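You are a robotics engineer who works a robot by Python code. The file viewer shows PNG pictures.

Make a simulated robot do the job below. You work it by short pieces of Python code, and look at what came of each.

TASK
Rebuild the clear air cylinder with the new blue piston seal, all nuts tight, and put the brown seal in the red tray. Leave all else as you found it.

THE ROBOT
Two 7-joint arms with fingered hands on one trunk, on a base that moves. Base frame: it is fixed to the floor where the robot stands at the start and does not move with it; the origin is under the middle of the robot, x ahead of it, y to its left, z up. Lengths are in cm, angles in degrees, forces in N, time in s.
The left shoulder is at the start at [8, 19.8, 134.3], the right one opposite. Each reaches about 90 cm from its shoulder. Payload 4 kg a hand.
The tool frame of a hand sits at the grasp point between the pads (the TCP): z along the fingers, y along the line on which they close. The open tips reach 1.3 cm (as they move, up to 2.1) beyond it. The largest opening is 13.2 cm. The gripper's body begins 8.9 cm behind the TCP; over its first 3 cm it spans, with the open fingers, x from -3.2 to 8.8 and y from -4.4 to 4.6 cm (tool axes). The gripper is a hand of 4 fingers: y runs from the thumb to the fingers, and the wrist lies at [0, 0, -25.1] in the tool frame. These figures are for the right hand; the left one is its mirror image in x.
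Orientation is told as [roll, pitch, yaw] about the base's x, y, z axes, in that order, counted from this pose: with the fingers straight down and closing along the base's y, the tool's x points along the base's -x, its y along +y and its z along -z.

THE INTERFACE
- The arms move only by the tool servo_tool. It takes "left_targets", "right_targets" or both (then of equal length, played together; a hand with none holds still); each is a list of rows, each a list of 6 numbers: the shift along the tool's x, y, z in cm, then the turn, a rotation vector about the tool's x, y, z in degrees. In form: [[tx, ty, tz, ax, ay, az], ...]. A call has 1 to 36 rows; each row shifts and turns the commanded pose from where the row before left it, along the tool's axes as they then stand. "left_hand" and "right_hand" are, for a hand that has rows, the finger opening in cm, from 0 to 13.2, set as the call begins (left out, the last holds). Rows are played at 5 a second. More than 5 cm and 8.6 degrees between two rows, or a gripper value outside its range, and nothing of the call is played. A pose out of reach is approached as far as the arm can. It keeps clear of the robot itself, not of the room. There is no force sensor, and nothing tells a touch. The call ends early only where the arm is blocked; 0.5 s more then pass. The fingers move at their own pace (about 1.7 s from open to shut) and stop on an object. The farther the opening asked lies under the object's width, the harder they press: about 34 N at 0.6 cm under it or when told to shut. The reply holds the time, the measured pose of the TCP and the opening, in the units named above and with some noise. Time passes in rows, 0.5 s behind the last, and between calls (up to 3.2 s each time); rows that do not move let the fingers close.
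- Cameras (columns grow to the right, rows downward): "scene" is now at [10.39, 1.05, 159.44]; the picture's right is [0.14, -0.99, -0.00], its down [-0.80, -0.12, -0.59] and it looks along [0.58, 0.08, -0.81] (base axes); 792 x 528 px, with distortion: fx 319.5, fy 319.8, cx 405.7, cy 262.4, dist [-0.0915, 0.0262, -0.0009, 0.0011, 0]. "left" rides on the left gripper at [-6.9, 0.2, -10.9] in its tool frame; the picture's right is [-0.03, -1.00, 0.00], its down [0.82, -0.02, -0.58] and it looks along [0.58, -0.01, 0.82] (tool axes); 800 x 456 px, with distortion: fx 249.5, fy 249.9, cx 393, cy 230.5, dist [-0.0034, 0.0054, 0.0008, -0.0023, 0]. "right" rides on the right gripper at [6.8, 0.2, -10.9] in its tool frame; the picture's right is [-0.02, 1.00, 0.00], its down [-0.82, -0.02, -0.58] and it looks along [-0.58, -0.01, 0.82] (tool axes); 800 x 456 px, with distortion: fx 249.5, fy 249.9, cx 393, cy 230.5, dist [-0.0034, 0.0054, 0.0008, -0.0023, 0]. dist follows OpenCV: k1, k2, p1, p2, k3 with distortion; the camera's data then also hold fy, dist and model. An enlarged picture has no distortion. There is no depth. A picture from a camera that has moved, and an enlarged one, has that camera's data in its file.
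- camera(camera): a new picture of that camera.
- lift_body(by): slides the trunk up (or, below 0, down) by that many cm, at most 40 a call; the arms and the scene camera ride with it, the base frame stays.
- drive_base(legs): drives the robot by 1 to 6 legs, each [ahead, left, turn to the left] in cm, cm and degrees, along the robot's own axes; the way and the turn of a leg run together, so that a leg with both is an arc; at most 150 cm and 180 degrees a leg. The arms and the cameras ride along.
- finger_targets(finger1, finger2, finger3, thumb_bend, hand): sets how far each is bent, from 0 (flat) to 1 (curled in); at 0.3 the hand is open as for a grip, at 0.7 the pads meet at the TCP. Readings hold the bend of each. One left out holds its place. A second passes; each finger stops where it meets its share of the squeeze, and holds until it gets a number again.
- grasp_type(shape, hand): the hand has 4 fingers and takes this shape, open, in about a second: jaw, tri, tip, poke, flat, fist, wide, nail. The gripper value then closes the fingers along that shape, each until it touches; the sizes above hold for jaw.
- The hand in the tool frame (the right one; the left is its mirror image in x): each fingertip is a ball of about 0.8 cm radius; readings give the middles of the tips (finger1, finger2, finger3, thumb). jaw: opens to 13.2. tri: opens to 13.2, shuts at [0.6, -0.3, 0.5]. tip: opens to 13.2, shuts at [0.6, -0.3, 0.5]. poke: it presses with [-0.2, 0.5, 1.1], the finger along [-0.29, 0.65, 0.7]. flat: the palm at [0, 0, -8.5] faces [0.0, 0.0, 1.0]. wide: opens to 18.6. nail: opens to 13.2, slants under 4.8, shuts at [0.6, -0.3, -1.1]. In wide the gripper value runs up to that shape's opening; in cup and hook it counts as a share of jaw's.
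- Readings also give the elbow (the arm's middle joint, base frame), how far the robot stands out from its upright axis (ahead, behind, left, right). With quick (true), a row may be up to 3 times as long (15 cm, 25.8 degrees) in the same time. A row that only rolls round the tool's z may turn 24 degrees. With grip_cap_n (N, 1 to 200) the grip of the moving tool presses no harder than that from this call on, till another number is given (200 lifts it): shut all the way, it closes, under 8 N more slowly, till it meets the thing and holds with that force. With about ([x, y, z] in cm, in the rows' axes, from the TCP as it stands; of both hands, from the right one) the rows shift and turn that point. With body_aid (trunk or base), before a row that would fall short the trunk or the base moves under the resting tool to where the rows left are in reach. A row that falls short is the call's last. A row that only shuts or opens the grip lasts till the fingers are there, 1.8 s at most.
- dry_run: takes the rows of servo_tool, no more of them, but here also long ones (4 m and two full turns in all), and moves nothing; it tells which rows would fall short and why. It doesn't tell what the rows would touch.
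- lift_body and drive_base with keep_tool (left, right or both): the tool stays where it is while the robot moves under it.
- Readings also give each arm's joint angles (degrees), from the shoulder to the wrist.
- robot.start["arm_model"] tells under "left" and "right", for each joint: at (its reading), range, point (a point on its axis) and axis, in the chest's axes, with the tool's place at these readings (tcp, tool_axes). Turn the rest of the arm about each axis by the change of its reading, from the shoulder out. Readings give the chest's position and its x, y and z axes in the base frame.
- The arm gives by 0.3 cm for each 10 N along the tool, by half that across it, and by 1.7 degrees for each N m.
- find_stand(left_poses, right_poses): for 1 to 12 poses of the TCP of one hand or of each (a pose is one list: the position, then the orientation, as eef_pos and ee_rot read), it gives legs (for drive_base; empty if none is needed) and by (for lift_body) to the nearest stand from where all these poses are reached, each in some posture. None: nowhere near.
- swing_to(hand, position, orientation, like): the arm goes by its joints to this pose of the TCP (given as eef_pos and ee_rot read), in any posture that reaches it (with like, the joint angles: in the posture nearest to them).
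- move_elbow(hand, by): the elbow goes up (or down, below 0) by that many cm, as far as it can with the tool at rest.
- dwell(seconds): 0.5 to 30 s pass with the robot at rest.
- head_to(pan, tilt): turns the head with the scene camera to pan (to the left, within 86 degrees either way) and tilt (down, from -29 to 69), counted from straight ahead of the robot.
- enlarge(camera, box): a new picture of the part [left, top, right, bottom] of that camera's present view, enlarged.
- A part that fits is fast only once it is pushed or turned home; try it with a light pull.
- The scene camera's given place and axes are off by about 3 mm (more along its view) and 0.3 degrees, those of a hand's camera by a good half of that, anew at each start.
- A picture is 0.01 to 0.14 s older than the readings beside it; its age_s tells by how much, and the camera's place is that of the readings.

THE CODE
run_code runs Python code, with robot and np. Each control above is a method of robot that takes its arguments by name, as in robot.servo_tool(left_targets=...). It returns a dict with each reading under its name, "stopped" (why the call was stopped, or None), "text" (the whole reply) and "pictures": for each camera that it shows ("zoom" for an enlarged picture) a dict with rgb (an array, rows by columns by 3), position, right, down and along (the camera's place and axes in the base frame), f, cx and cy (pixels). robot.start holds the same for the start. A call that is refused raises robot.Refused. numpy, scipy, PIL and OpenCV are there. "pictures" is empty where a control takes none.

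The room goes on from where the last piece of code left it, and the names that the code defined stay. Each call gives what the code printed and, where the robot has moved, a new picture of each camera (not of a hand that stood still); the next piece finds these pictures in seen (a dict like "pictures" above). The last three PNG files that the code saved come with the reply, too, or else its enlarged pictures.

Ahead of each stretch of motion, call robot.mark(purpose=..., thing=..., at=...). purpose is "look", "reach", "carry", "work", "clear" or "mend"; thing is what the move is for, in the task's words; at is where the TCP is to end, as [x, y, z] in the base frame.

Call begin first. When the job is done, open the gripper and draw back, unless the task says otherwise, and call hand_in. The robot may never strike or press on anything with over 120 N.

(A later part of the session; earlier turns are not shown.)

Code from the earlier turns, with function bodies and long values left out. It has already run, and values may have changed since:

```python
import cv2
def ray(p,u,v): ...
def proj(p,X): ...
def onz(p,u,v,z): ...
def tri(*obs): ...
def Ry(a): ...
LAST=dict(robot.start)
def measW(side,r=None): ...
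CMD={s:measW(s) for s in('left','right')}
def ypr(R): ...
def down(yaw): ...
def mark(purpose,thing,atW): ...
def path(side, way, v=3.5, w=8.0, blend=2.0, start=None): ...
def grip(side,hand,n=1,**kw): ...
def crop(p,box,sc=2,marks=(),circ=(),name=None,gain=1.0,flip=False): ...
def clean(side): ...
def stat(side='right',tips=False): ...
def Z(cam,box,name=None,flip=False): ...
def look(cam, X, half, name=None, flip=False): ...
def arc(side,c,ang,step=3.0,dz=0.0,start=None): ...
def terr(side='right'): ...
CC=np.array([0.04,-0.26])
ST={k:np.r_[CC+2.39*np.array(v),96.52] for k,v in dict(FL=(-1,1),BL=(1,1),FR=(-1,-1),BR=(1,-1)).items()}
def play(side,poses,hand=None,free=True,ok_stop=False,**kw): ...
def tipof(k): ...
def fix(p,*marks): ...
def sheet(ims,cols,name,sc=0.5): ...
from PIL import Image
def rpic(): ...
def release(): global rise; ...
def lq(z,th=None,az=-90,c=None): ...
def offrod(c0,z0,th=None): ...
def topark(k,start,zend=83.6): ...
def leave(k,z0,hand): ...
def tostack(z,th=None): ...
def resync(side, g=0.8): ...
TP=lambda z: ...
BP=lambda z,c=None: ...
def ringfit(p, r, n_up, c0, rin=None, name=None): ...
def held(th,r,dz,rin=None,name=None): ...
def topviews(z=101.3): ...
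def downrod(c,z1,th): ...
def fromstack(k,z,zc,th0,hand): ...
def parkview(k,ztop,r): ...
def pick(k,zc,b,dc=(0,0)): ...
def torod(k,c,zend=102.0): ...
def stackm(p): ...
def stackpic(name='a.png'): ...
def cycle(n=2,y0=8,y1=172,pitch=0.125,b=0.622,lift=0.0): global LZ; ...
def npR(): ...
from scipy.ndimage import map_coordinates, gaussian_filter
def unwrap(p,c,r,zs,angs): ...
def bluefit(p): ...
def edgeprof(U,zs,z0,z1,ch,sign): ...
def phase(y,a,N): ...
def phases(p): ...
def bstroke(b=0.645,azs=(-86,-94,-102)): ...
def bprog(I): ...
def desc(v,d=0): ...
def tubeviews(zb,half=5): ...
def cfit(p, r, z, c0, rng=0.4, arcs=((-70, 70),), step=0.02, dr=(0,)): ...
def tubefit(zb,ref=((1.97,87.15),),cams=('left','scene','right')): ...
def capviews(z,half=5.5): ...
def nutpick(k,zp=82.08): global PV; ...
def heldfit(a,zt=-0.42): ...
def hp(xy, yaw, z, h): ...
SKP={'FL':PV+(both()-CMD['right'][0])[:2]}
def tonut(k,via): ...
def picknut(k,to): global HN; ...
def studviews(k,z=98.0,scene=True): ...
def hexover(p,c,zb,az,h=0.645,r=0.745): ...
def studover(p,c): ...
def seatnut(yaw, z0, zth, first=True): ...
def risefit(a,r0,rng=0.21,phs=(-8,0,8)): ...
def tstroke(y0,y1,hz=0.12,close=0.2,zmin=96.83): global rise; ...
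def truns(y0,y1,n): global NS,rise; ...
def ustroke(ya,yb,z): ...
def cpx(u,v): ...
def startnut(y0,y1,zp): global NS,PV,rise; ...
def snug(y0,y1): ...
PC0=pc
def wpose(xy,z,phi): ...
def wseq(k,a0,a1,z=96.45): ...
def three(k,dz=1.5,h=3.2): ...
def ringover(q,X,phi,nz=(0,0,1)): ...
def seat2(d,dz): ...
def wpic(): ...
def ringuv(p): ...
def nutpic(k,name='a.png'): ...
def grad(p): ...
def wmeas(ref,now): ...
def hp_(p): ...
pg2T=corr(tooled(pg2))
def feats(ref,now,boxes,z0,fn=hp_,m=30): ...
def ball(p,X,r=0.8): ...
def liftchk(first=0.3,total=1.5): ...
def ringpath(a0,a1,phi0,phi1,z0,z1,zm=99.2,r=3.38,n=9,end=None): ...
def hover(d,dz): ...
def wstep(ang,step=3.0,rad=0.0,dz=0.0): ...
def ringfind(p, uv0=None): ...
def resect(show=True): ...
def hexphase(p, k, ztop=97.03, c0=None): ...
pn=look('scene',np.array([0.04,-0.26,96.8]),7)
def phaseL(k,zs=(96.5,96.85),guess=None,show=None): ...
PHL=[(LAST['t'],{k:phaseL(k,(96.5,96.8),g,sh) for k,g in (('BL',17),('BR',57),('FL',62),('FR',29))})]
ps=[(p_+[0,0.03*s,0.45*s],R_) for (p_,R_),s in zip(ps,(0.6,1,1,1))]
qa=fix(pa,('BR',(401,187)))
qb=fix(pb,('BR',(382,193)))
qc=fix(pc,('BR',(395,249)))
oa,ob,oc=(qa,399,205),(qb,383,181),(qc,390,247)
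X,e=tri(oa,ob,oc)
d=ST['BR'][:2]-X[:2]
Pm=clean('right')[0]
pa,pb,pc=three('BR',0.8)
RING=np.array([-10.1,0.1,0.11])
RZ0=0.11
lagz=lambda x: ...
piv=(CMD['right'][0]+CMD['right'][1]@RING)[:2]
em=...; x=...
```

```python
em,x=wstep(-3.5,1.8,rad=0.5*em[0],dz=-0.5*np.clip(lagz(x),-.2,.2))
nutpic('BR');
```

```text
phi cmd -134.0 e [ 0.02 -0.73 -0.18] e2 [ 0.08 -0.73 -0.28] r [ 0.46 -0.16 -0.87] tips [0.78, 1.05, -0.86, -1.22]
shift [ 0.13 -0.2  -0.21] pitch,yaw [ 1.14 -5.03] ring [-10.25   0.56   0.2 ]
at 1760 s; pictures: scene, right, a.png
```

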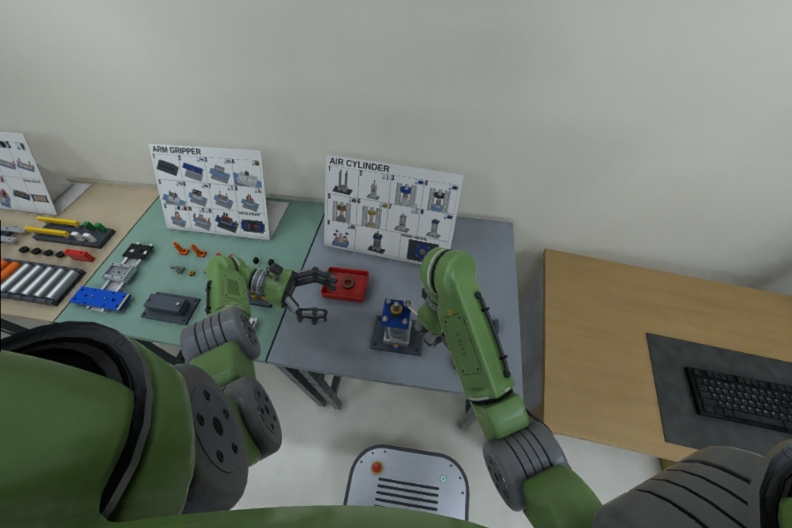

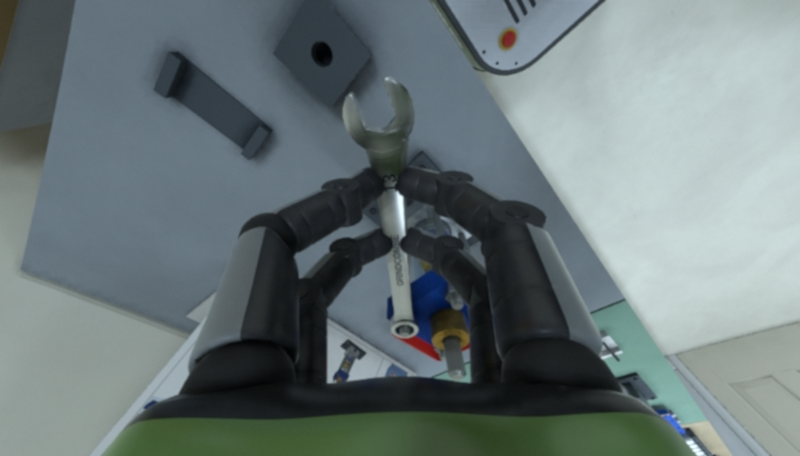

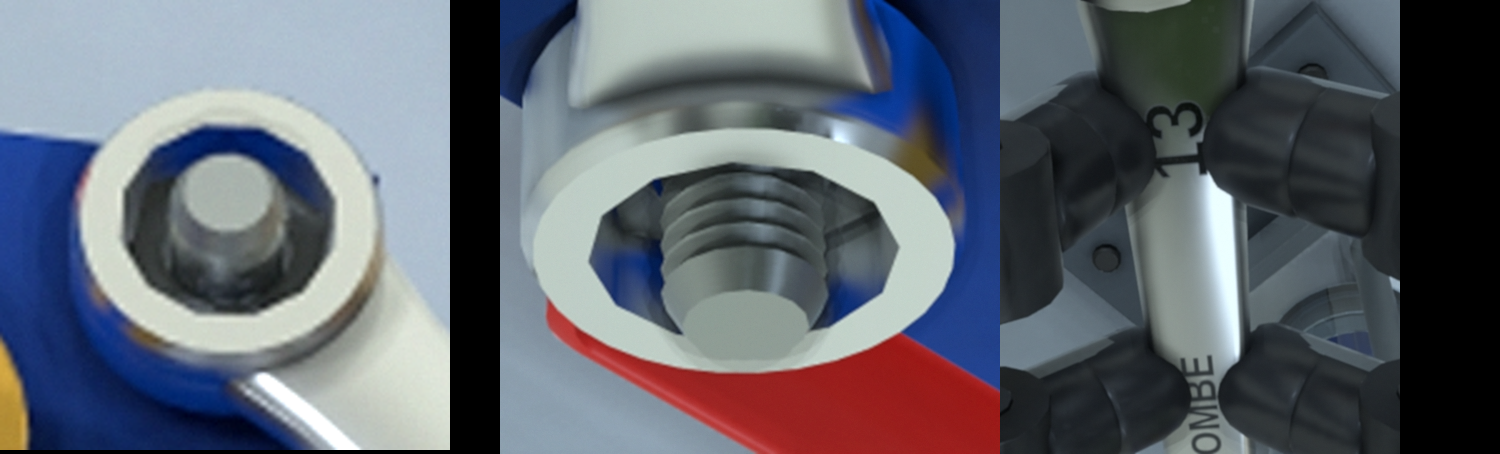

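```python
em,x=wstep(-3.0,1.5,rad=0.5*em[0])
nutpic('BR');
```

```text
phi cmd -137.0 e [ 0.04 -0.67 -0.28] e2 [ 0.05 -0.63 -0.24] r [ 0.58 -0.08 -0.78] tips [0.78, 0.89, -0.86, -1.22]
shift [ 0.12 -0.2  -0.22] pitch,yaw [ 1.22 -5.05] ring [-10.25   0.56   0.2 ]
at 1761 s; pictures: scene, right, a.png
```

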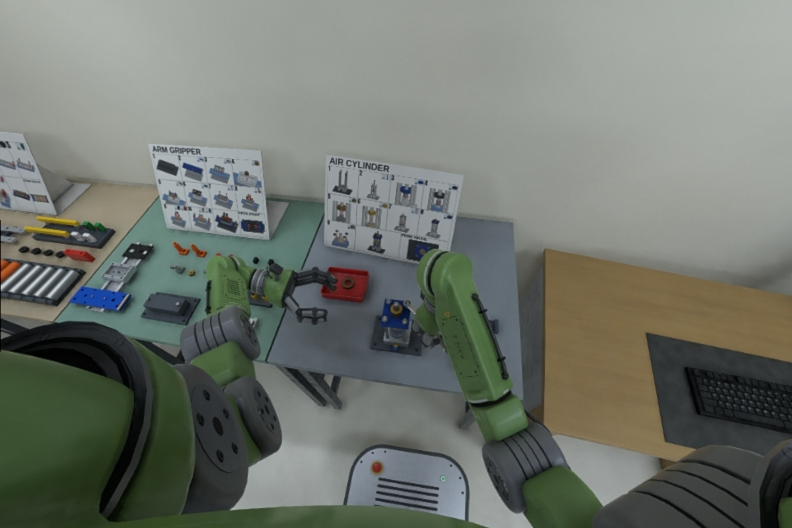

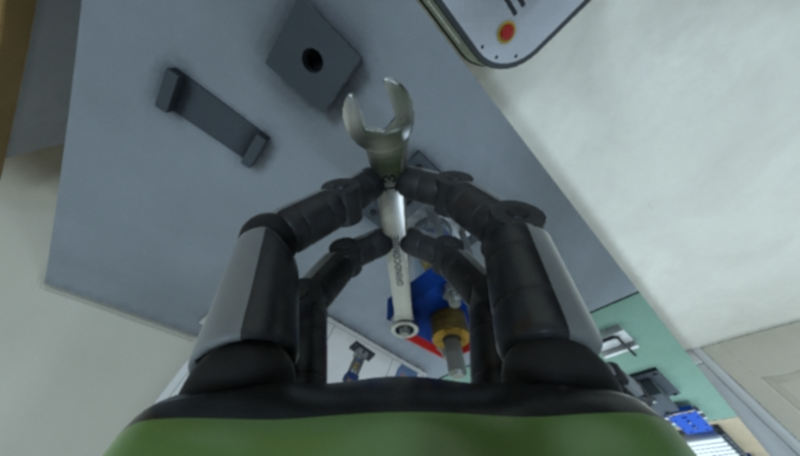

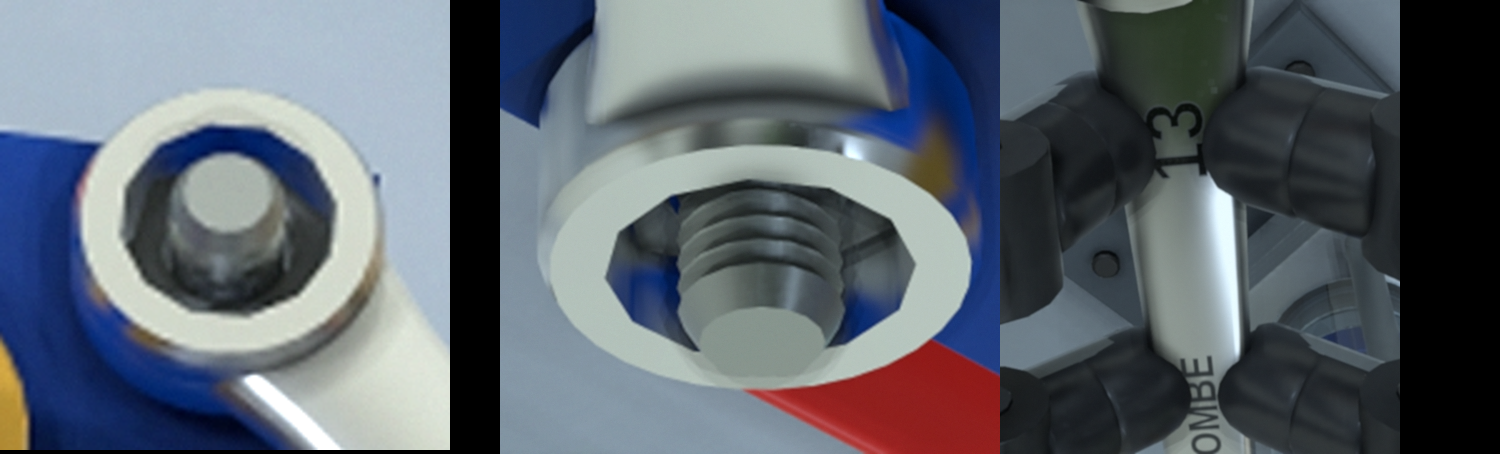

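```python
for i in range(3):
    em,x=wstep(-4.0,2,rad=0.4*em[0],dz=-0.4*np.clip(lagz(x),-.2,.2))
    if em[1]<-0.8 or x[4]<-5.8: break
nutpic('BR');
```

```text
phi cmd -141.0 e [ 0.13 -0.97  0.45] e2 [ 0.15 -0.91  0.43] r [ 0.03  0.1  -0.86] tips [-0.4, 0.39, -0.59, -1.3]
shift [-0.2   0.83 -0.28] pitch,yaw [-0.05 -0.15] ring [-10.61   0.7   -0.09]
at 1762 s; pictures: scene, right, a.png
```

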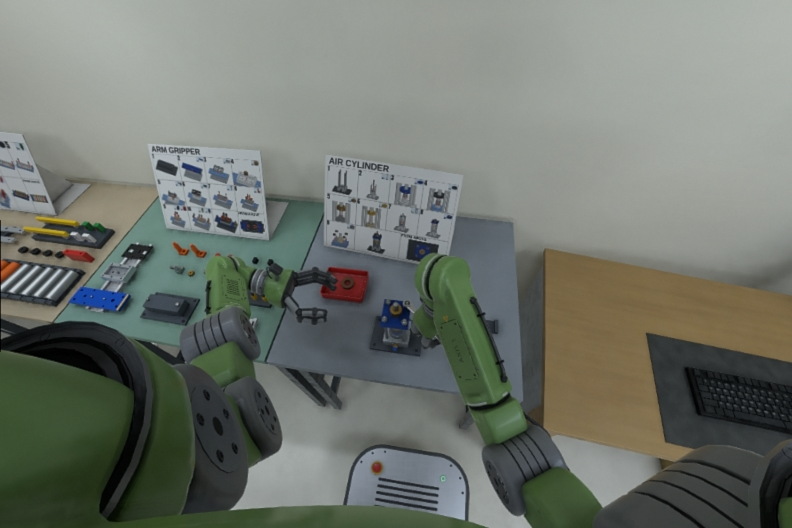

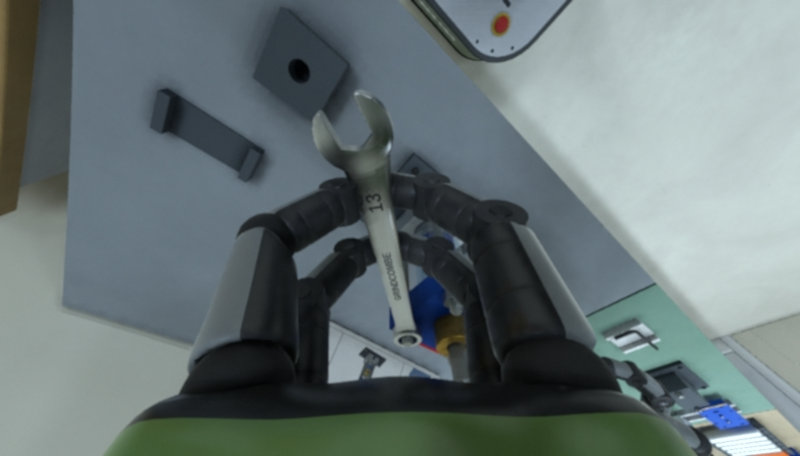

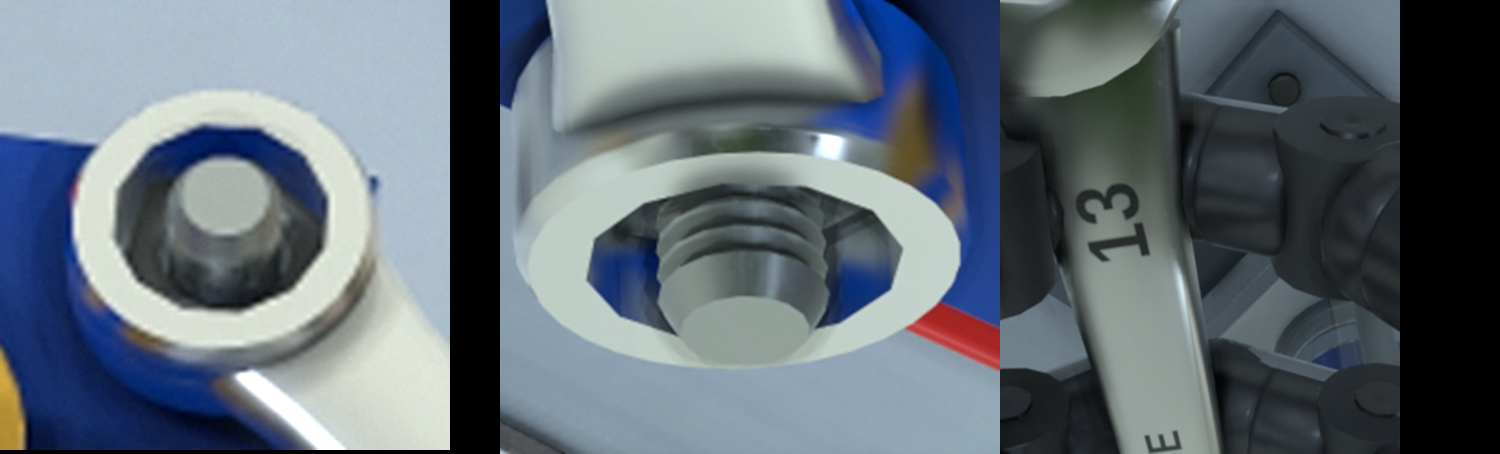

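```python
stat('right',True)
pb=look('left',np.array([-0.5,-6,97.5]),8,'b.png')
pc=look('scene',np.array([-0.5,-5,97]),8,'c.png')
pa=Z('right',[320,255,490,352])
pa2=Z('right',[270,150,460,258])
sheet([pa2['rgb'],pa['rgb']],1,'a.png',1)
```

```text
right t 1762.0 pos [-4.76 -9.64 96.69] rpy [-0.34 -0.7  39.83] err [ 0.52 -0.83 -0.45] [-0.1   0.05  0.86] open 0.86 j [-30. -16.  50.  80. 119. 148.  20.] trunk 141.03 stop None
  tips [[1.76, -0.4, -0.17], [-1.75, 0.39, 0.0], [-1.76, -0.59, 0.27], [1.76, -1.3, 0.49]] [0.77, 0.74, 0.72, 0.66]
at 1762 s; pictures: b.png, c.png, a.png
```

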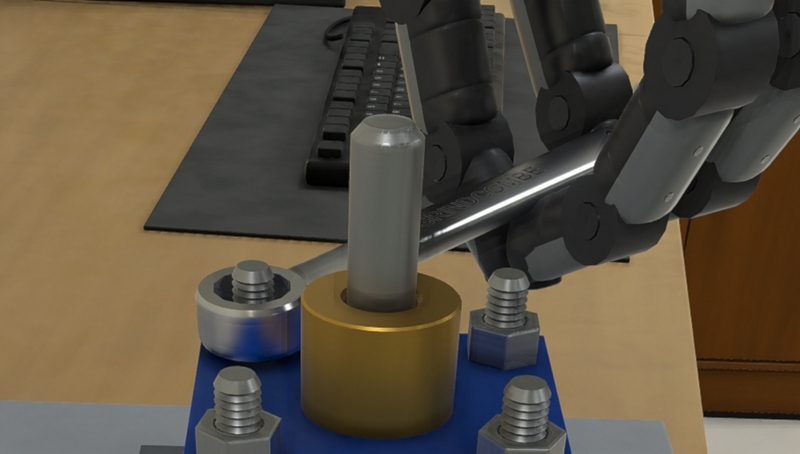

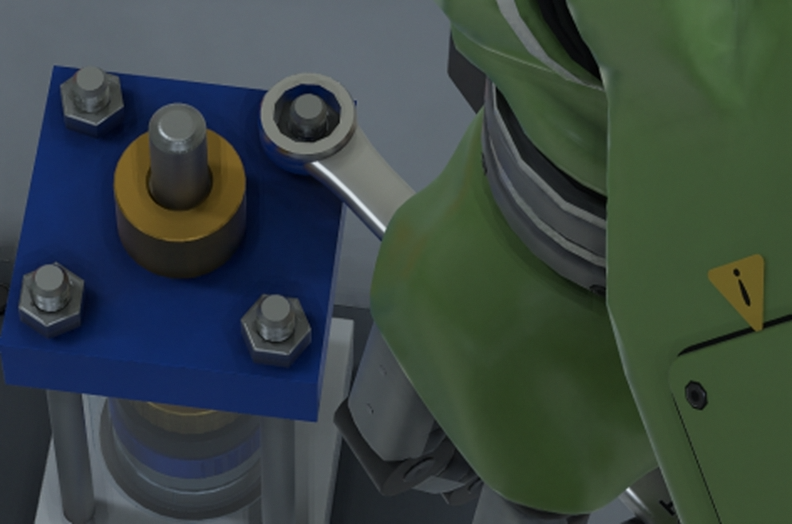

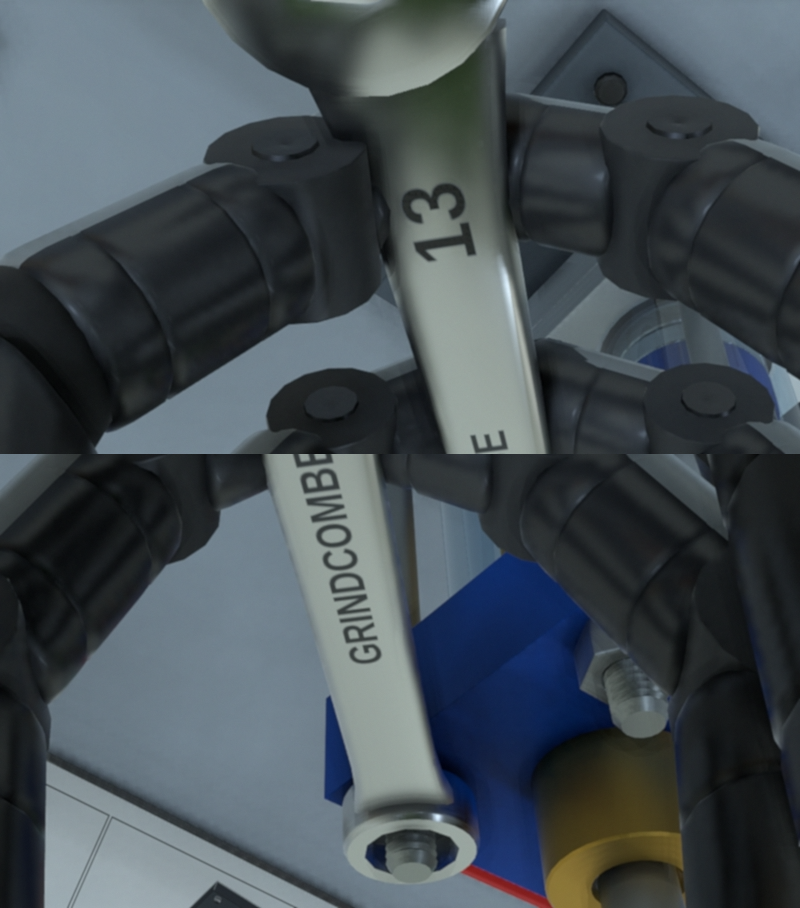

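```python
P,R=clean('right')
pts={'tip':((pa,413,419),(pb,252,267)),'ring':((pa,411,397),(pb,252,283)),'E':((pa2,489,441),(pb,533,172))}
XS={}
for k,o in pts.items():
    X,e=tri(*o);XS[k]=X;print(k,X,e,'tool',R.T@(X-P))
d=XS['E']-XS['ring'];print(np.linalg.norm(d),'rise',np.degrees(np.arctan2(d[2]+0.12,np.hypot(*d[:2]))),'phi',np.degrees(np.arctan2(d[1],d[0])))
print('E ref',onz(pg2T,400,277,0.32))
# '3' from the right camera alone, at its known distance from the ring
o,dv=ray(pa2,434,202)
for t in np.arange(9,13,0.005):
    X=o+t*dv
    if abs(np.linalg.norm(X-XS['ring'])-12.05)<0.002: d=X-XS['ring'];print(t,X,R.T@(X-P),np.degrees(np.arctan2(d[2]+0.12,np.hypot(*d[:2]))),np.degrees(np.arctan2(d[1],d[0])))
```

```text
tip [ 2.4  -2.65 97.85] [0.08, 0.08] tool [-9.98  0.77 -1.05]
ring [ 2.39 -2.71 97.54] [0.05, 0.05] tool [-9.94  0.74 -0.74]
E [-3.35 -9.   97.75] [0.08, 0.08] tool [-1.5  -0.42 -1.04]
8.523280228376915 rise 2.215637434053976 phi -132.3429702109031
E ref [-1.43  0.04  0.32]
10.85000000000029 [ -5.72 -11.6   98.1 ] [ 1.98 -0.9  -1.43] 3.1996910438947035 -132.37675615712564
at 1762 s; pictures: none, as the robot has not moved
```

```python
phi=-127.3;Rg=down(phi+180)@Ry(-7.9)
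Pg=np.r_[np.array([2.42,-2.6])+10.05*np.array([np.cos(np.radians(phi)),np.sin(np.radians(phi))]),96.15]
mark('mend','wrench',Pg)
P,R=CMD['right'];print(P,ypr(R),Pg)
Pm_=arc('right',piv,7,7)[-1]
ps=path('right',[(Pm_[0]+[0,0,-0.65],Pm_[1]@Ry(-3)),(Pg,Rg)],v=0.6,w=3.0,blend=1.0)
play('right',ps,free=False);stat('right',True)
pb=look('left',np.array([-0.5,-6,97.5]),8,'b.png')
```

```text
[-5.28 -8.81 97.14] [-0.3  -0.81 38.98] [ -3.67 -10.59  96.15]
right t 1763.8 pos [ -3.84 -10.68  96.06] rpy [ 0.02 -7.6  53.01] err [-0.17 -0.09 -0.09] [-0.23  0.2   0.32] open 0.35 j [-25. -19.  47.  85. 133. 135.  12.] trunk 141.22 stop None
  tips [[1.77, 0.19, 0.4], [-1.81, 0.47, 0.41], [-1.81, -0.62, 0.38], [1.9, -1.0, 0.38]] [0.73, 0.72, 0.71, 0.68]
at 1764 s; pictures: scene, right, left, b.png
```

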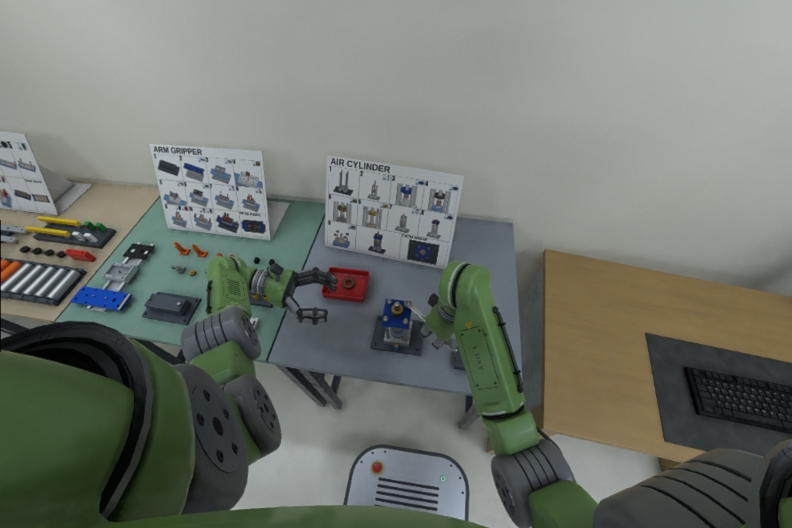

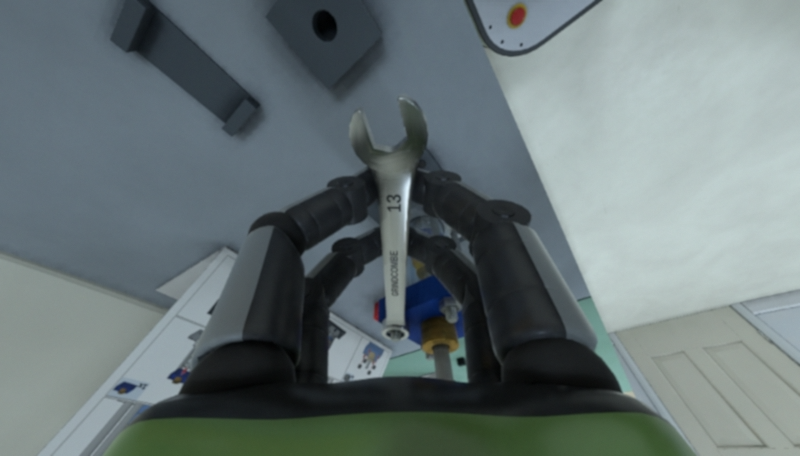

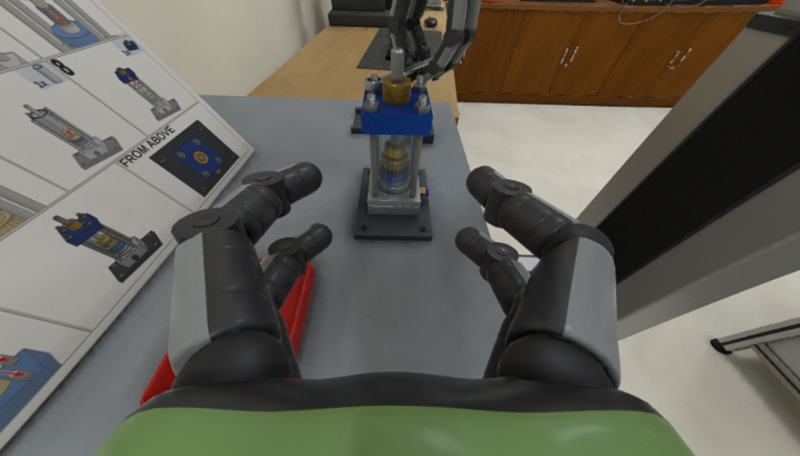

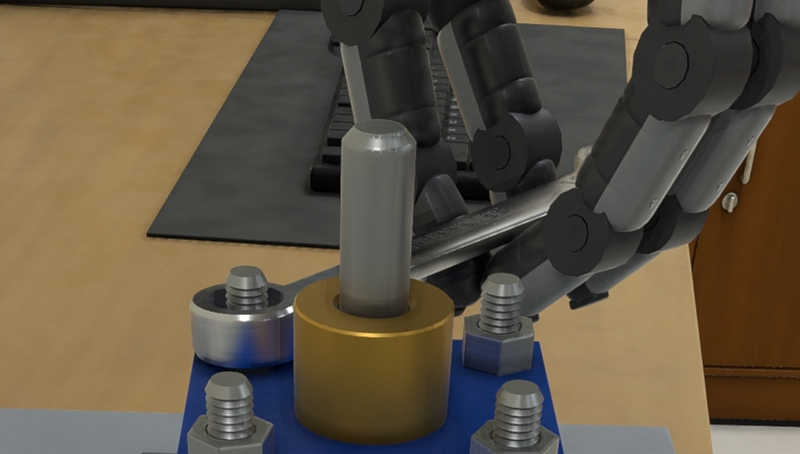

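```python
for h in (0.7,1.2,1.7,2.3):
    grip('right',h,1)
stat('right',True)
x,n0,n1=resect()
Image.fromarray(n0['rgb']).save('a.png')
pb=look('left',np.array([-0.5,-6,97.5]),8,'b.png')
```

```text
right t 1766.7 pos [ -3.85 -10.68  96.1 ] rpy [ 0.03 -7.62 53.  ] err [-0.18 -0.08 -0.05] [-0.2   0.19  0.3 ] open 2.04 j [-25. -19.  47.  85. 133. 135.  12.] trunk 141.22 stop None
  tips [[1.84, 1.93, 0.5], [-1.8, 1.89, 0.63], [-1.87, -2.0, 0.47], [1.91, -1.92, 0.6]] [0.63, 0.63, 0.63, 0.64]
scores [0.96, 0.93, 0.89, 0.9, 0.91, 0.89, 1] res [ 0.1 -0.1  0.2 -0.   0.   0.4 -0.3  0.1  0.  -0.1 -0.5 -0.4  0.4  0.1]
shift [-0.18 -0.31 -0.3 ] pitch,yaw [ 1.03 -1.85] ring [-10.58  -0.13   0.08]
at 1767 s; pictures: scene, right, a.png, b.png
```

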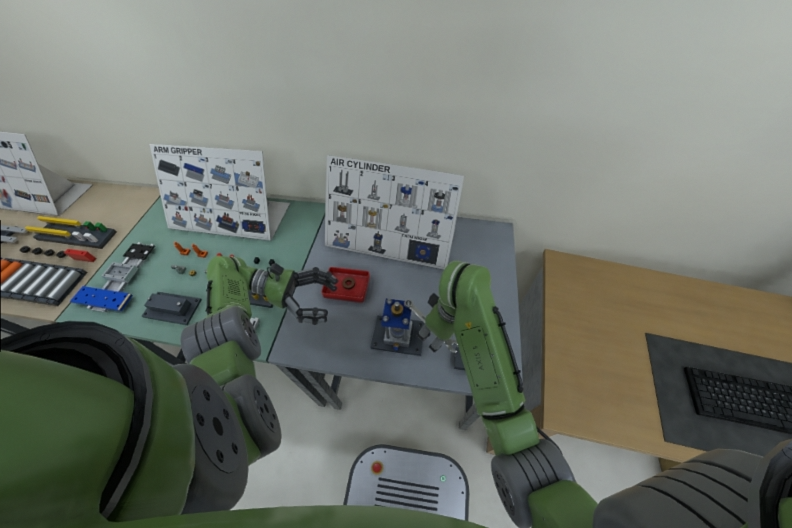

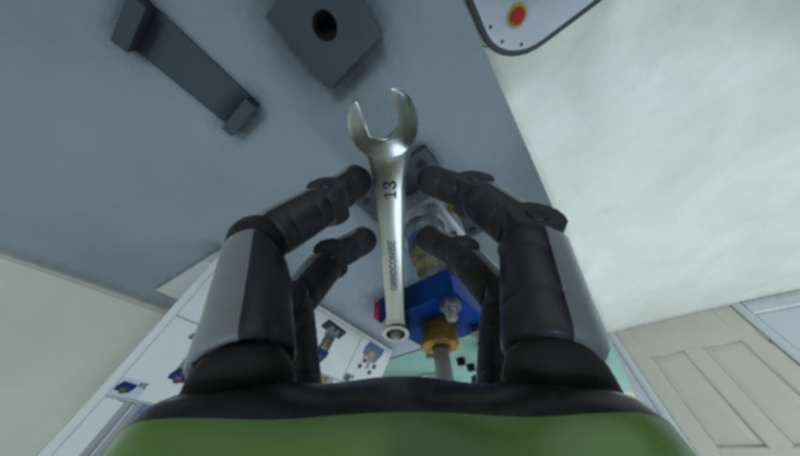

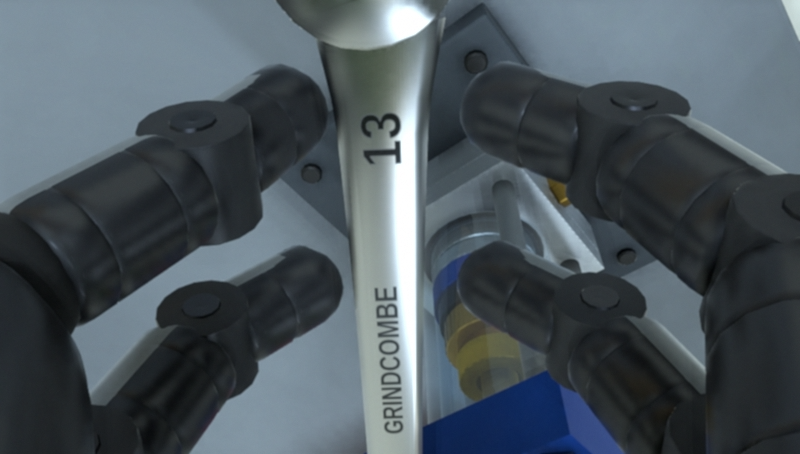

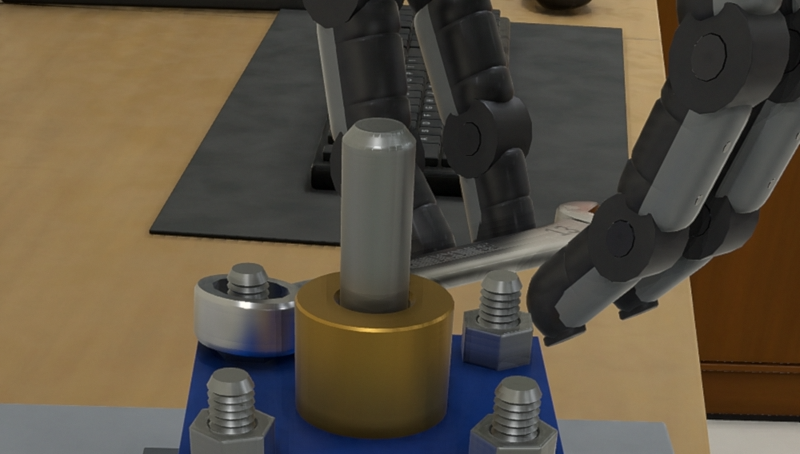

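```python
P,R=CMD['right']
play('right',[(P+R@[-0.22,-0.22,-0.1],R)],free=False)
x,n0,n1=resect()
assert -0.28<x[2]<-0.12,x
grip('right',0,1,grip_cap_n=12)
x,n0,n1=resect()
assert -0.2<x[2]<0.02,x
grip('right',0,1,grip_cap_n=200)
x,n0,n1=resect()
stat('right',True)
Image.fromarray(n0['rgb']).save('a.png')
```

```text
scores [0.95, 0.94, 0.89, 0.87, 0.91, 0.93, 1] res [ 0.1 -0.1  0.1 -0.   0.1  0.3 -0.2  0.1 -0.  -0.1 -0.4 -0.4  0.3  0.1]
shift [ 0.06 -0.08 -0.21] pitch,yaw [ 1.14 -1.86] ring [-10.34   0.1    0.19]
scores [0.95, 0.93, 0.93, 0.9, 0.91, 0.94, 1] res [ 0.1 -0.1  0.1 -0.   0.1  0.4 -0.2  0.2 -0.  -0.2 -0.3 -0.4  0.3  0.1]
shift [ 0.07 -0.01 -0.11] pitch,yaw [ 0.53 -1.5 ] ring [-10.34   0.11   0.19]
scores [0.93, 0.92, 0.93, 0.91, 0.94, 0.93, 1] res [-0.1 -0.1 -0.1 -0.   0.2  0.4  0.   0.2  0.1 -0.1 -0.1 -0.5 -0.1  0.2]
shift [ 0.08  0.02 -0.2 ] pitch,yaw [ 0.85 -1.29] ring [-10.32   0.1    0.15]
right t 1769.0 pos [ -3.42 -10.68  96.2 ] rpy [-0.04 -7.37 53.15] err [-0.05 -0.11 -0.08] [-0.44  0.29  0.44] open 0.87 j [-25. -19.  47.  85. 133. 136.  12.] trunk 141.22 stop None
  tips [[1.87, 1.25, 0.48], [-1.8, 1.25, 0.51], [-1.84, -1.01, 0.4], [1.92, -1.06, 0.56]] [0.67, 0.68, 0.69, 0.68]
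at 1769 s; pictures: scene, right, a.png
```

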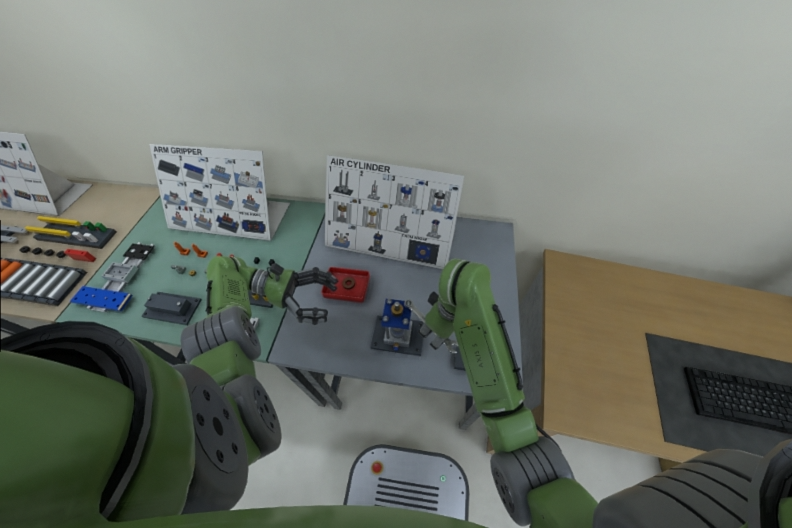

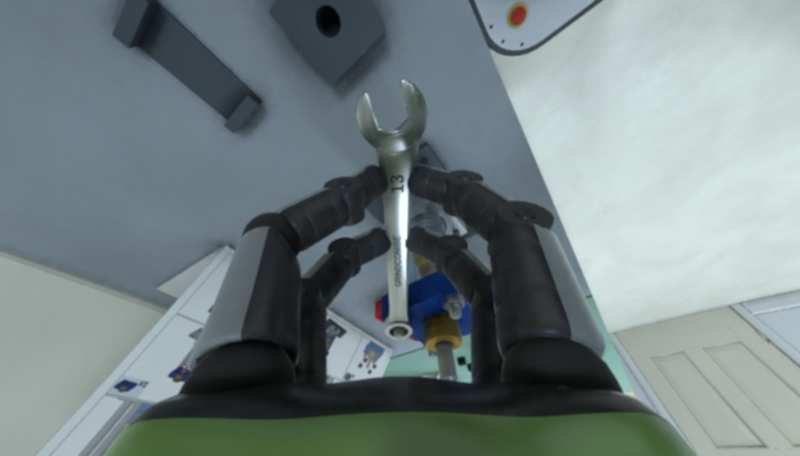

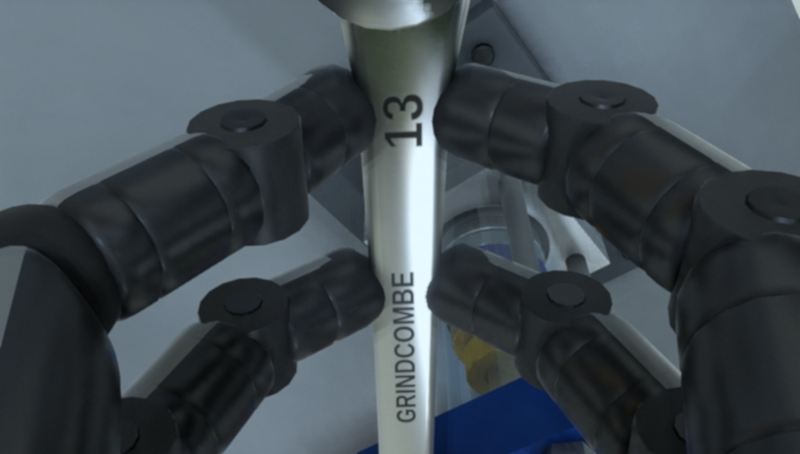

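```python
resync('right',0.9)
P,R=CMD['right'];pv=np.array([-10.22,0.1,0.85]);Xp=P+R@pv
ps=[]
for s in (0.2,0.45,0.7,0.9,1):
    Rn=R@Ry(7.0*s);ps.append((Xp+[0,0,0.05*s]-Rn@pv,Rn))
play('right',ps,free=False)
print(terr(),CMD['right'][1].T@(measW('right')[0]-CMD['right'][0]))
mark('clear','nut',CMD['right'][0]+[0,0,1.5])
print(liftchk())
stat('right',True)
sh=[];PHL.append((LAST['t'],{k:phaseL(k,(96.5,96.8),g,sh) for k,g in (('BL',17),('BR',53),('FL',62),('FR',27))}));print(PHL)
pb=look('left',np.array([0,-0.26,97.5]),5,'b.png')
```

```text
(array([ 0.11, -0.03, -0.03]), array([-0.17, -0.49, -0.27])) [ 0.17  0.01 -0.07]
shift [ 0.1   0.03 -0.22] pitch,yaw [ 0.59 -1.04] ring [-10.31   0.07   0.09]
shift [ 0.09  0.04 -0.2 ] pitch,yaw [ 0.71 -1.15] ring [-10.31   0.09   0.12]
ring lag 0.03 (array([ 0.03, -0.08,  0.01]), array([-0.04, -0.52, -0.19]))
shift [ 0.08  0.03 -0.21] pitch,yaw [ 0.46 -1.07] ring [-10.33   0.07   0.07]
ring lag -0.02
True
right t 1771.9 pos [ -3.38 -10.75  98.93] rpy [ 0.04 -1.02 53.08] err [ 0.05 -0.18 -0.07] [ 0.5  -0.3  -0.04] open 0.88 j [-26. -18.  58.  74. 119. 150.   2.] trunk 141.22 stop None
  tips [[1.82, 1.28, 0.5], [-1.8, 1.25, 0.51], [-1.84, -1.01, 0.4], [1.89, -1.03, 0.49]] [0.67, 0.68, 0.69, 0.68]
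[(1749.6, {'BL': np.float64(16.25), 'BR': np.float64(57.75), 'FL': np.float64(1.0), 'FR': np.float64(26.25)}), (1771.9, {'BL': np.float64(18.75), 'BR': np.float64(55.0), 'FL': np.float64(2.75), 'FR': np.float64(23.25)})]
at 1772 s; pictures: scene, right, b.png
```

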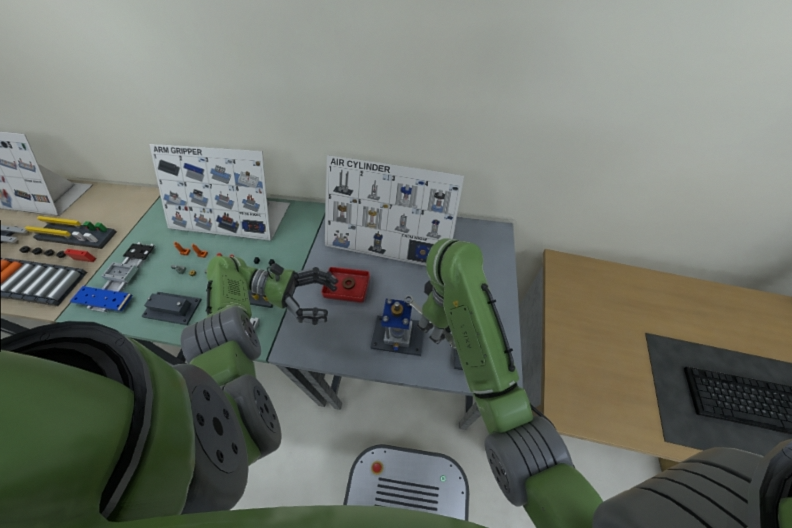

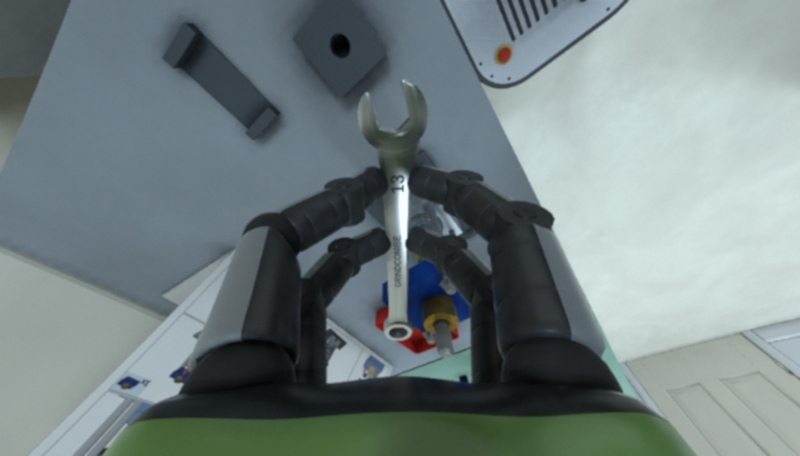

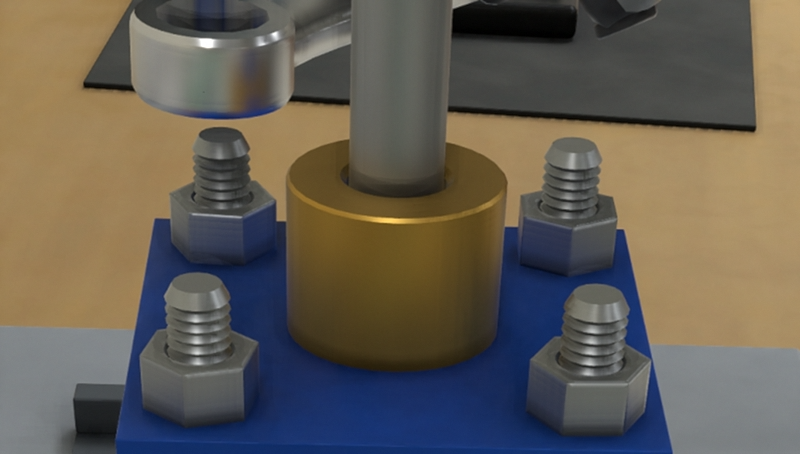

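```python
from scipy.optimize import minimize
def avgpic(cam,X,half,n=3):
    p=look(cam,X,half);ims=[p['rgb'].astype(np.float32)]
    p=dict(p);p['rgb']=np.mean(ims,0).astype(np.uint8);return p
def hexedges(p,k,az,r=0.742,zt=97.02,zb=96.42,dz=0):
    va=np.degrees(np.arctan2(*(p['position'][:2]-ST[k][:2])[::-1]));an=az+60*np.arange(7);rel_=(an-va+180)%360-180;s_=np.sin(np.radians(rel_[:6]))
    V=np.c_[ST[k][0]+r*np.cos(np.radians(an)),ST[k][1]+r*np.sin(np.radians(an))];S=[]
    for i in range(6):
        mid=(an[i]+30-va+180)%360-180
        if abs(mid)<130: S.append(([*V[i],zt],[*V[i+1],zt]))
        if abs(mid)<75: S.append(([*V[i],zb],[*V[i+1],zb]))
        if abs(rel_[i])<75 or i in(np.argmax(s_),np.argmin(s_)): S.append(([*V[i],zb+0.05],[*V[i],zt-0.05]))
    return S
def phasefit(p,k,guess,span=9):
    g=cv2.GaussianBlur(np.log(p['rgb'].astype(np.float32)+20),(0,0),1.2);Gx=cv2.Sobel(g,cv2.CV_32F,1,0);Gy=cv2.Sobel(g,cv2.CV_32F,0,1)
    t=np.linspace(0.05,0.95,16)[:,None]
    def pts(az):
        Q=[];N=[]
        for a,b in hexedges(p,k,az):
            A,B=proj(p,[a,b]);d=(B-A)/np.linalg.norm(B-A);Q.append(A*(1-t)+B*t);N.append(np.tile([-d[1],d[0]],(16,1)))
        return np.concatenate(Q),np.concatenate(N)
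    def sc(Q,N):
        v=[map_coordinates(Gx[...,c],[Q[...,1],Q[...,0]],order=1,mode='nearest')*N[:,0]+map_coordinates(Gy[...,c],[Q[...,1],Q[...,0]],order=1,mode='nearest')*N[:,1] for c in range(3)]
        return (np.sqrt(np.sum(np.square(v),0))**0.5).mean(-1)
    Q,N=pts(guess);D=np.array([(a,b) for a in range(-30,31,2) for b in range(-20,21,2)],float)
    d0=D[np.argmax(sc(Q[None]+D[:,None],N))];D=d0+np.array([(a,b) for a in np.arange(-4,4.1,.5) for b in np.arange(-4,4.1,1)])
    best=(-1,)
    for az in guess+np.arange(-span,span+.01,0.25):
        Q,N=pts(az);s=sc(Q[None]+D[:,None],N);i=np.argmax(s)
        if s[i]>best[0]: best=(s[i],az,D[i])
    return best[1],best[2]
def phases(guess,name='a.png',keys=('BL','BR','FL','FR')):
    out={};ims=[[],[]];pics={}
    for k in keys:
        o=[]
        for j,cam in enumerate(('left','scene')):
            p=look(cam,ST[k]+[0,0,0.4],1.7);az,d=phasefit(p,k,guess[k]);o.append(round(float(az),2));pics[k,cam]=p
            u,v=(proj(p,ST[k]+[0,0,.35])+d).astype(int);h=int(p['f']*1.05/np.linalg.norm(p['position']-ST[k]))
            ims[j].append(np.asarray(crop(p,(u-h,v-h,u+h,v+h),190/h,circ=[proj(p,list(e))+d for e in hexedges(p,k,az)],gain=1.4)))
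        out[k]=o
    sheet(ims[0]+ims[1],len(keys),name,1);return out,pics
GU={'BL':17,'BR':54,'FL':62,'FR':26}
o,PP1=phases(GU);PH2=[(LAST['t'],o)];print(PH2)
```

```text
[(1771.9, {'BL': [18.25, 18.25], 'BR': [55.0, 54.25], 'FL': [63.0, 64.5], 'FR': [30.25, 30.75]})]
at 1772 s; pictures: a.png
```

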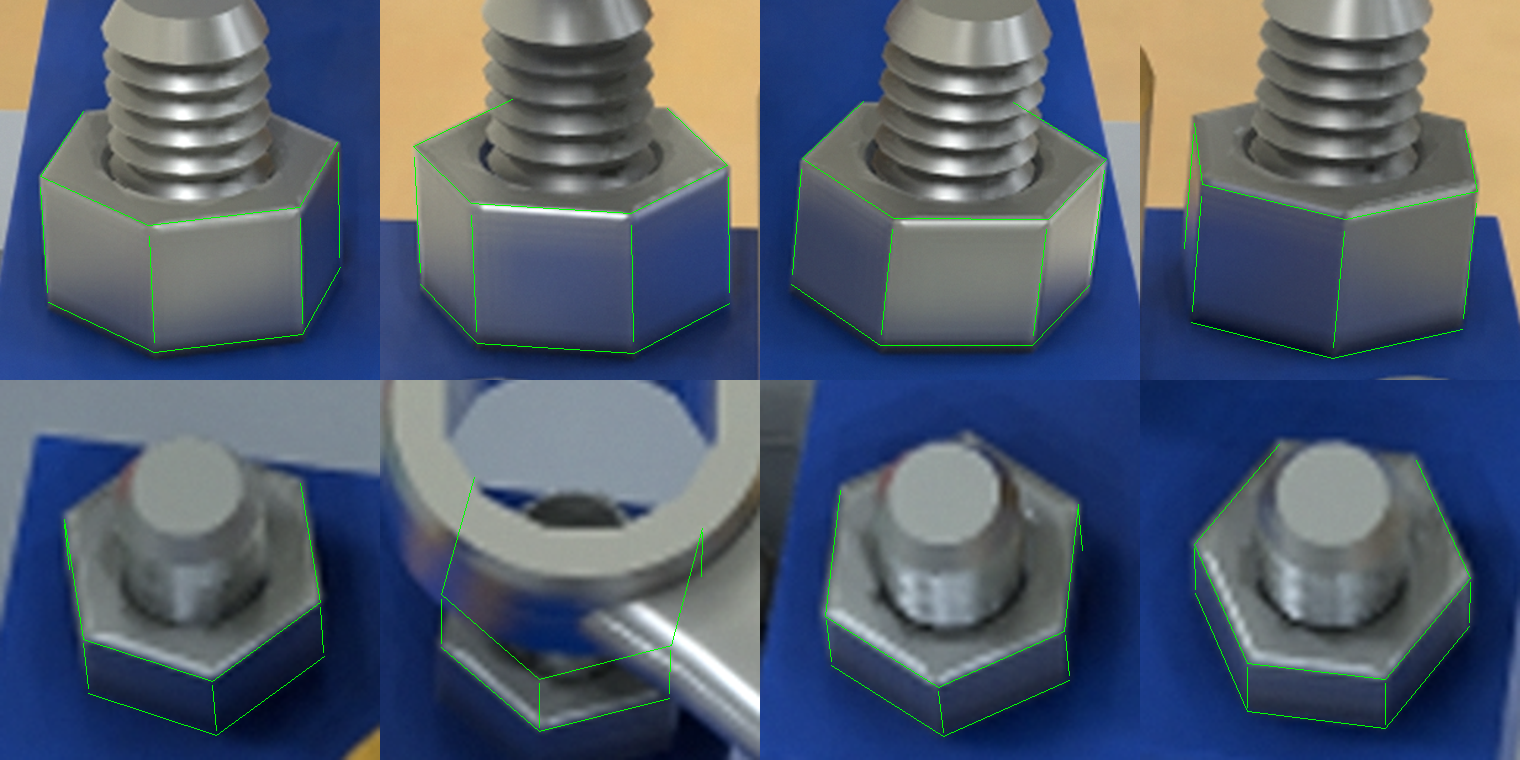

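```python
for t_,p_,g in ((1673,PC0,{'BL':14,'BR':49,'FL':58,'FR':37}),(1749.6,pn,{'BL':17,'FL':62,'FR':29})):
    print(t_,{k:phasefit(p_,k,v)[0] for k,v in g.items()})
pn2=look('scene',np.array([0.04,-0.26,96.8]),7)
print(1772,{k:phasefit(pn2,k,v)[0] for k,v in GU.items()})
for nm in ('S0','S1','Sn','S1w','SS0','SC1','s0','psn','Z0','ZR','L1w','Ln'):
    p_=globals()[nm];print(nm,p_['rgb'].shape,p_['f'],np.round(p_['position'],1),p_.get('cam'))
```

```text
1673 {'BL': np.float64(15.5), 'BR': np.float64(50.75), 'FL': np.float64(56.0), 'FR': np.float64(36.75)}
1749.6 {'BL': np.float64(17.5), 'FL': np.float64(63.5), 'FR': np.float64(28.75)}
1772 {'BL': np.float64(18.5), 'BR': np.float64(54.25), 'FL': np.float64(64.25), 'FR': np.float64(30.25)}
S0 (528, 792, 3) 319.5 [ 10.4   1.  159.4] None
S1 (528, 792, 3) 319.5 [ 27.6  19.6 164.7] None
Sn (528, 792, 3) 319.5 [-35.2  -7.  164.3] scene
S1w (528, 792, 3) 319.5 [-35.2  -7.  164.7] scene
SS0 (524, 792, 3) 4574.1 [-35.3  -7.5 164.9] scene
SC1 (524, 792, 3) 1624.2 [-35.3  -7.5 165. ] scene
s0 (528, 792, 3) 319.5 [ 27.5  19.5 164.9] None
psn (524, 792, 3) 4574.1 [-35.2  -7.3 166.7] scene
Z0 (524, 792, 3) 2086.1 [ 10.4   1.  159.4] None
ZR (454, 800, 3) 944.2 [ 30.  -12.2 110.4] None
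L1w (456, 800, 3) 249.5 [ -1.   32.1 106. ] left
Ln (456, 800, 3) 249.5 [ -1.   32.1 106. ] left
at 1772 s; pictures: 3763_zoom.png
```

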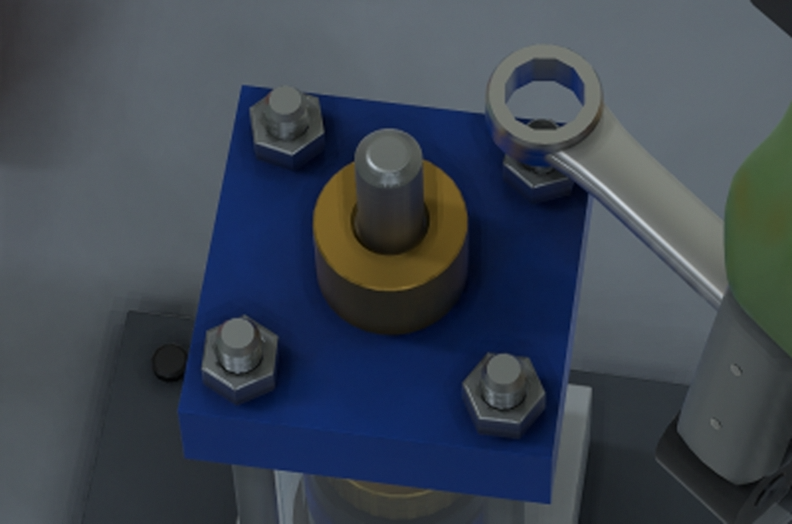

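```python
RING=np.array([-10.15,0.07,0.08]);RZ0=0.08;RH=Ry(0.6)
resync('right',0.8)
P,R=CMD['right'];phiFL=-116.0
way=[(P+[0,0,0.5],R)]+ringpath(-45,-225,-126.9,phiFL,0,0,zm=98.9,n=9)+[wpose(SKP['FL'],98.8,phiFL),wpose(SKP['FL'],98.15,phiFL)]
ps=path('right',way,v=1.3,w=6,blend=1.5)
rr=np.array([p_+R_@(RING+[0,0,.9]) for p_,R_ in ps]);print(len(ps),np.round(np.c_[rr,np.linalg.norm(rr[:,:2]-CC[:2],axis=1)],2))
assert np.linalg.norm(rr[:,:2]-CC[:2],axis=1).min()>2.7
mark('carry','wrench',wpose(SKP['FL'],96.5,phiFL)[0])
play('right',ps)
stat('right',True)
pa,pb,pc=three('FL',1.7)
for p_ in (pa,pb,pc): print({k:proj(p_,tipof(k)) for k in ST})
```

```text
11 [[ 2.52 -2.52 98.42  3.36]
 [ 1.82 -2.92 98.8   3.2 ]
 [ 0.62 -3.33 98.9   3.13]
 [-0.72 -3.28 98.9   3.12]
 [-1.97 -2.67 98.9   3.14]
 [-2.85 -1.62 98.9   3.2 ]
 [-3.22 -0.37 98.9   3.27]
 [-3.1   0.83 98.89  3.32]
 [-2.54  1.79 98.83  3.29]
 [-2.1   2.27 98.44  3.32]
 [-2.05  2.32 98.15  3.33]]
right t 1774.3 pos [-6.44 -6.85 99.14] rpy [ 0.24 -0.24 63.56] err [-0.   -0.01  0.09] [-0.16  0.28 -0.33] open 0.87 j [-34. -20.  62.  72. 120. 149.  -0.] trunk 141.49 stop None
  tips [[1.82, 1.28, 0.5], [-1.8, 1.25, 0.51], [-1.84, -1.01, 0.4], [1.89, -1.03, 0.49]] [0.67, 0.68, 0.69, 0.68]
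{'FL': array([393.21, 101.95]), 'BL': array([-74.45, 256.08]), 'FR': array([ 106.79, -245.79]), 'BR': array([-403.03,  -47.47])}
{'FL': array([394.6 , 269.68]), 'BL': array([-88.05, 256.34]), 'FR': array([363.91,  92.24]), 'BR': array([-61.47,  80.04])}
{'FL': array([401.73, 275.87]), 'BL': array([451.56,  25.63]), 'FR': array([686.35, 313.81]), 'BR': array([726.35,  60.95])}
at 1774 s; pictures: scene, right, a.png, b.png, c.png
```

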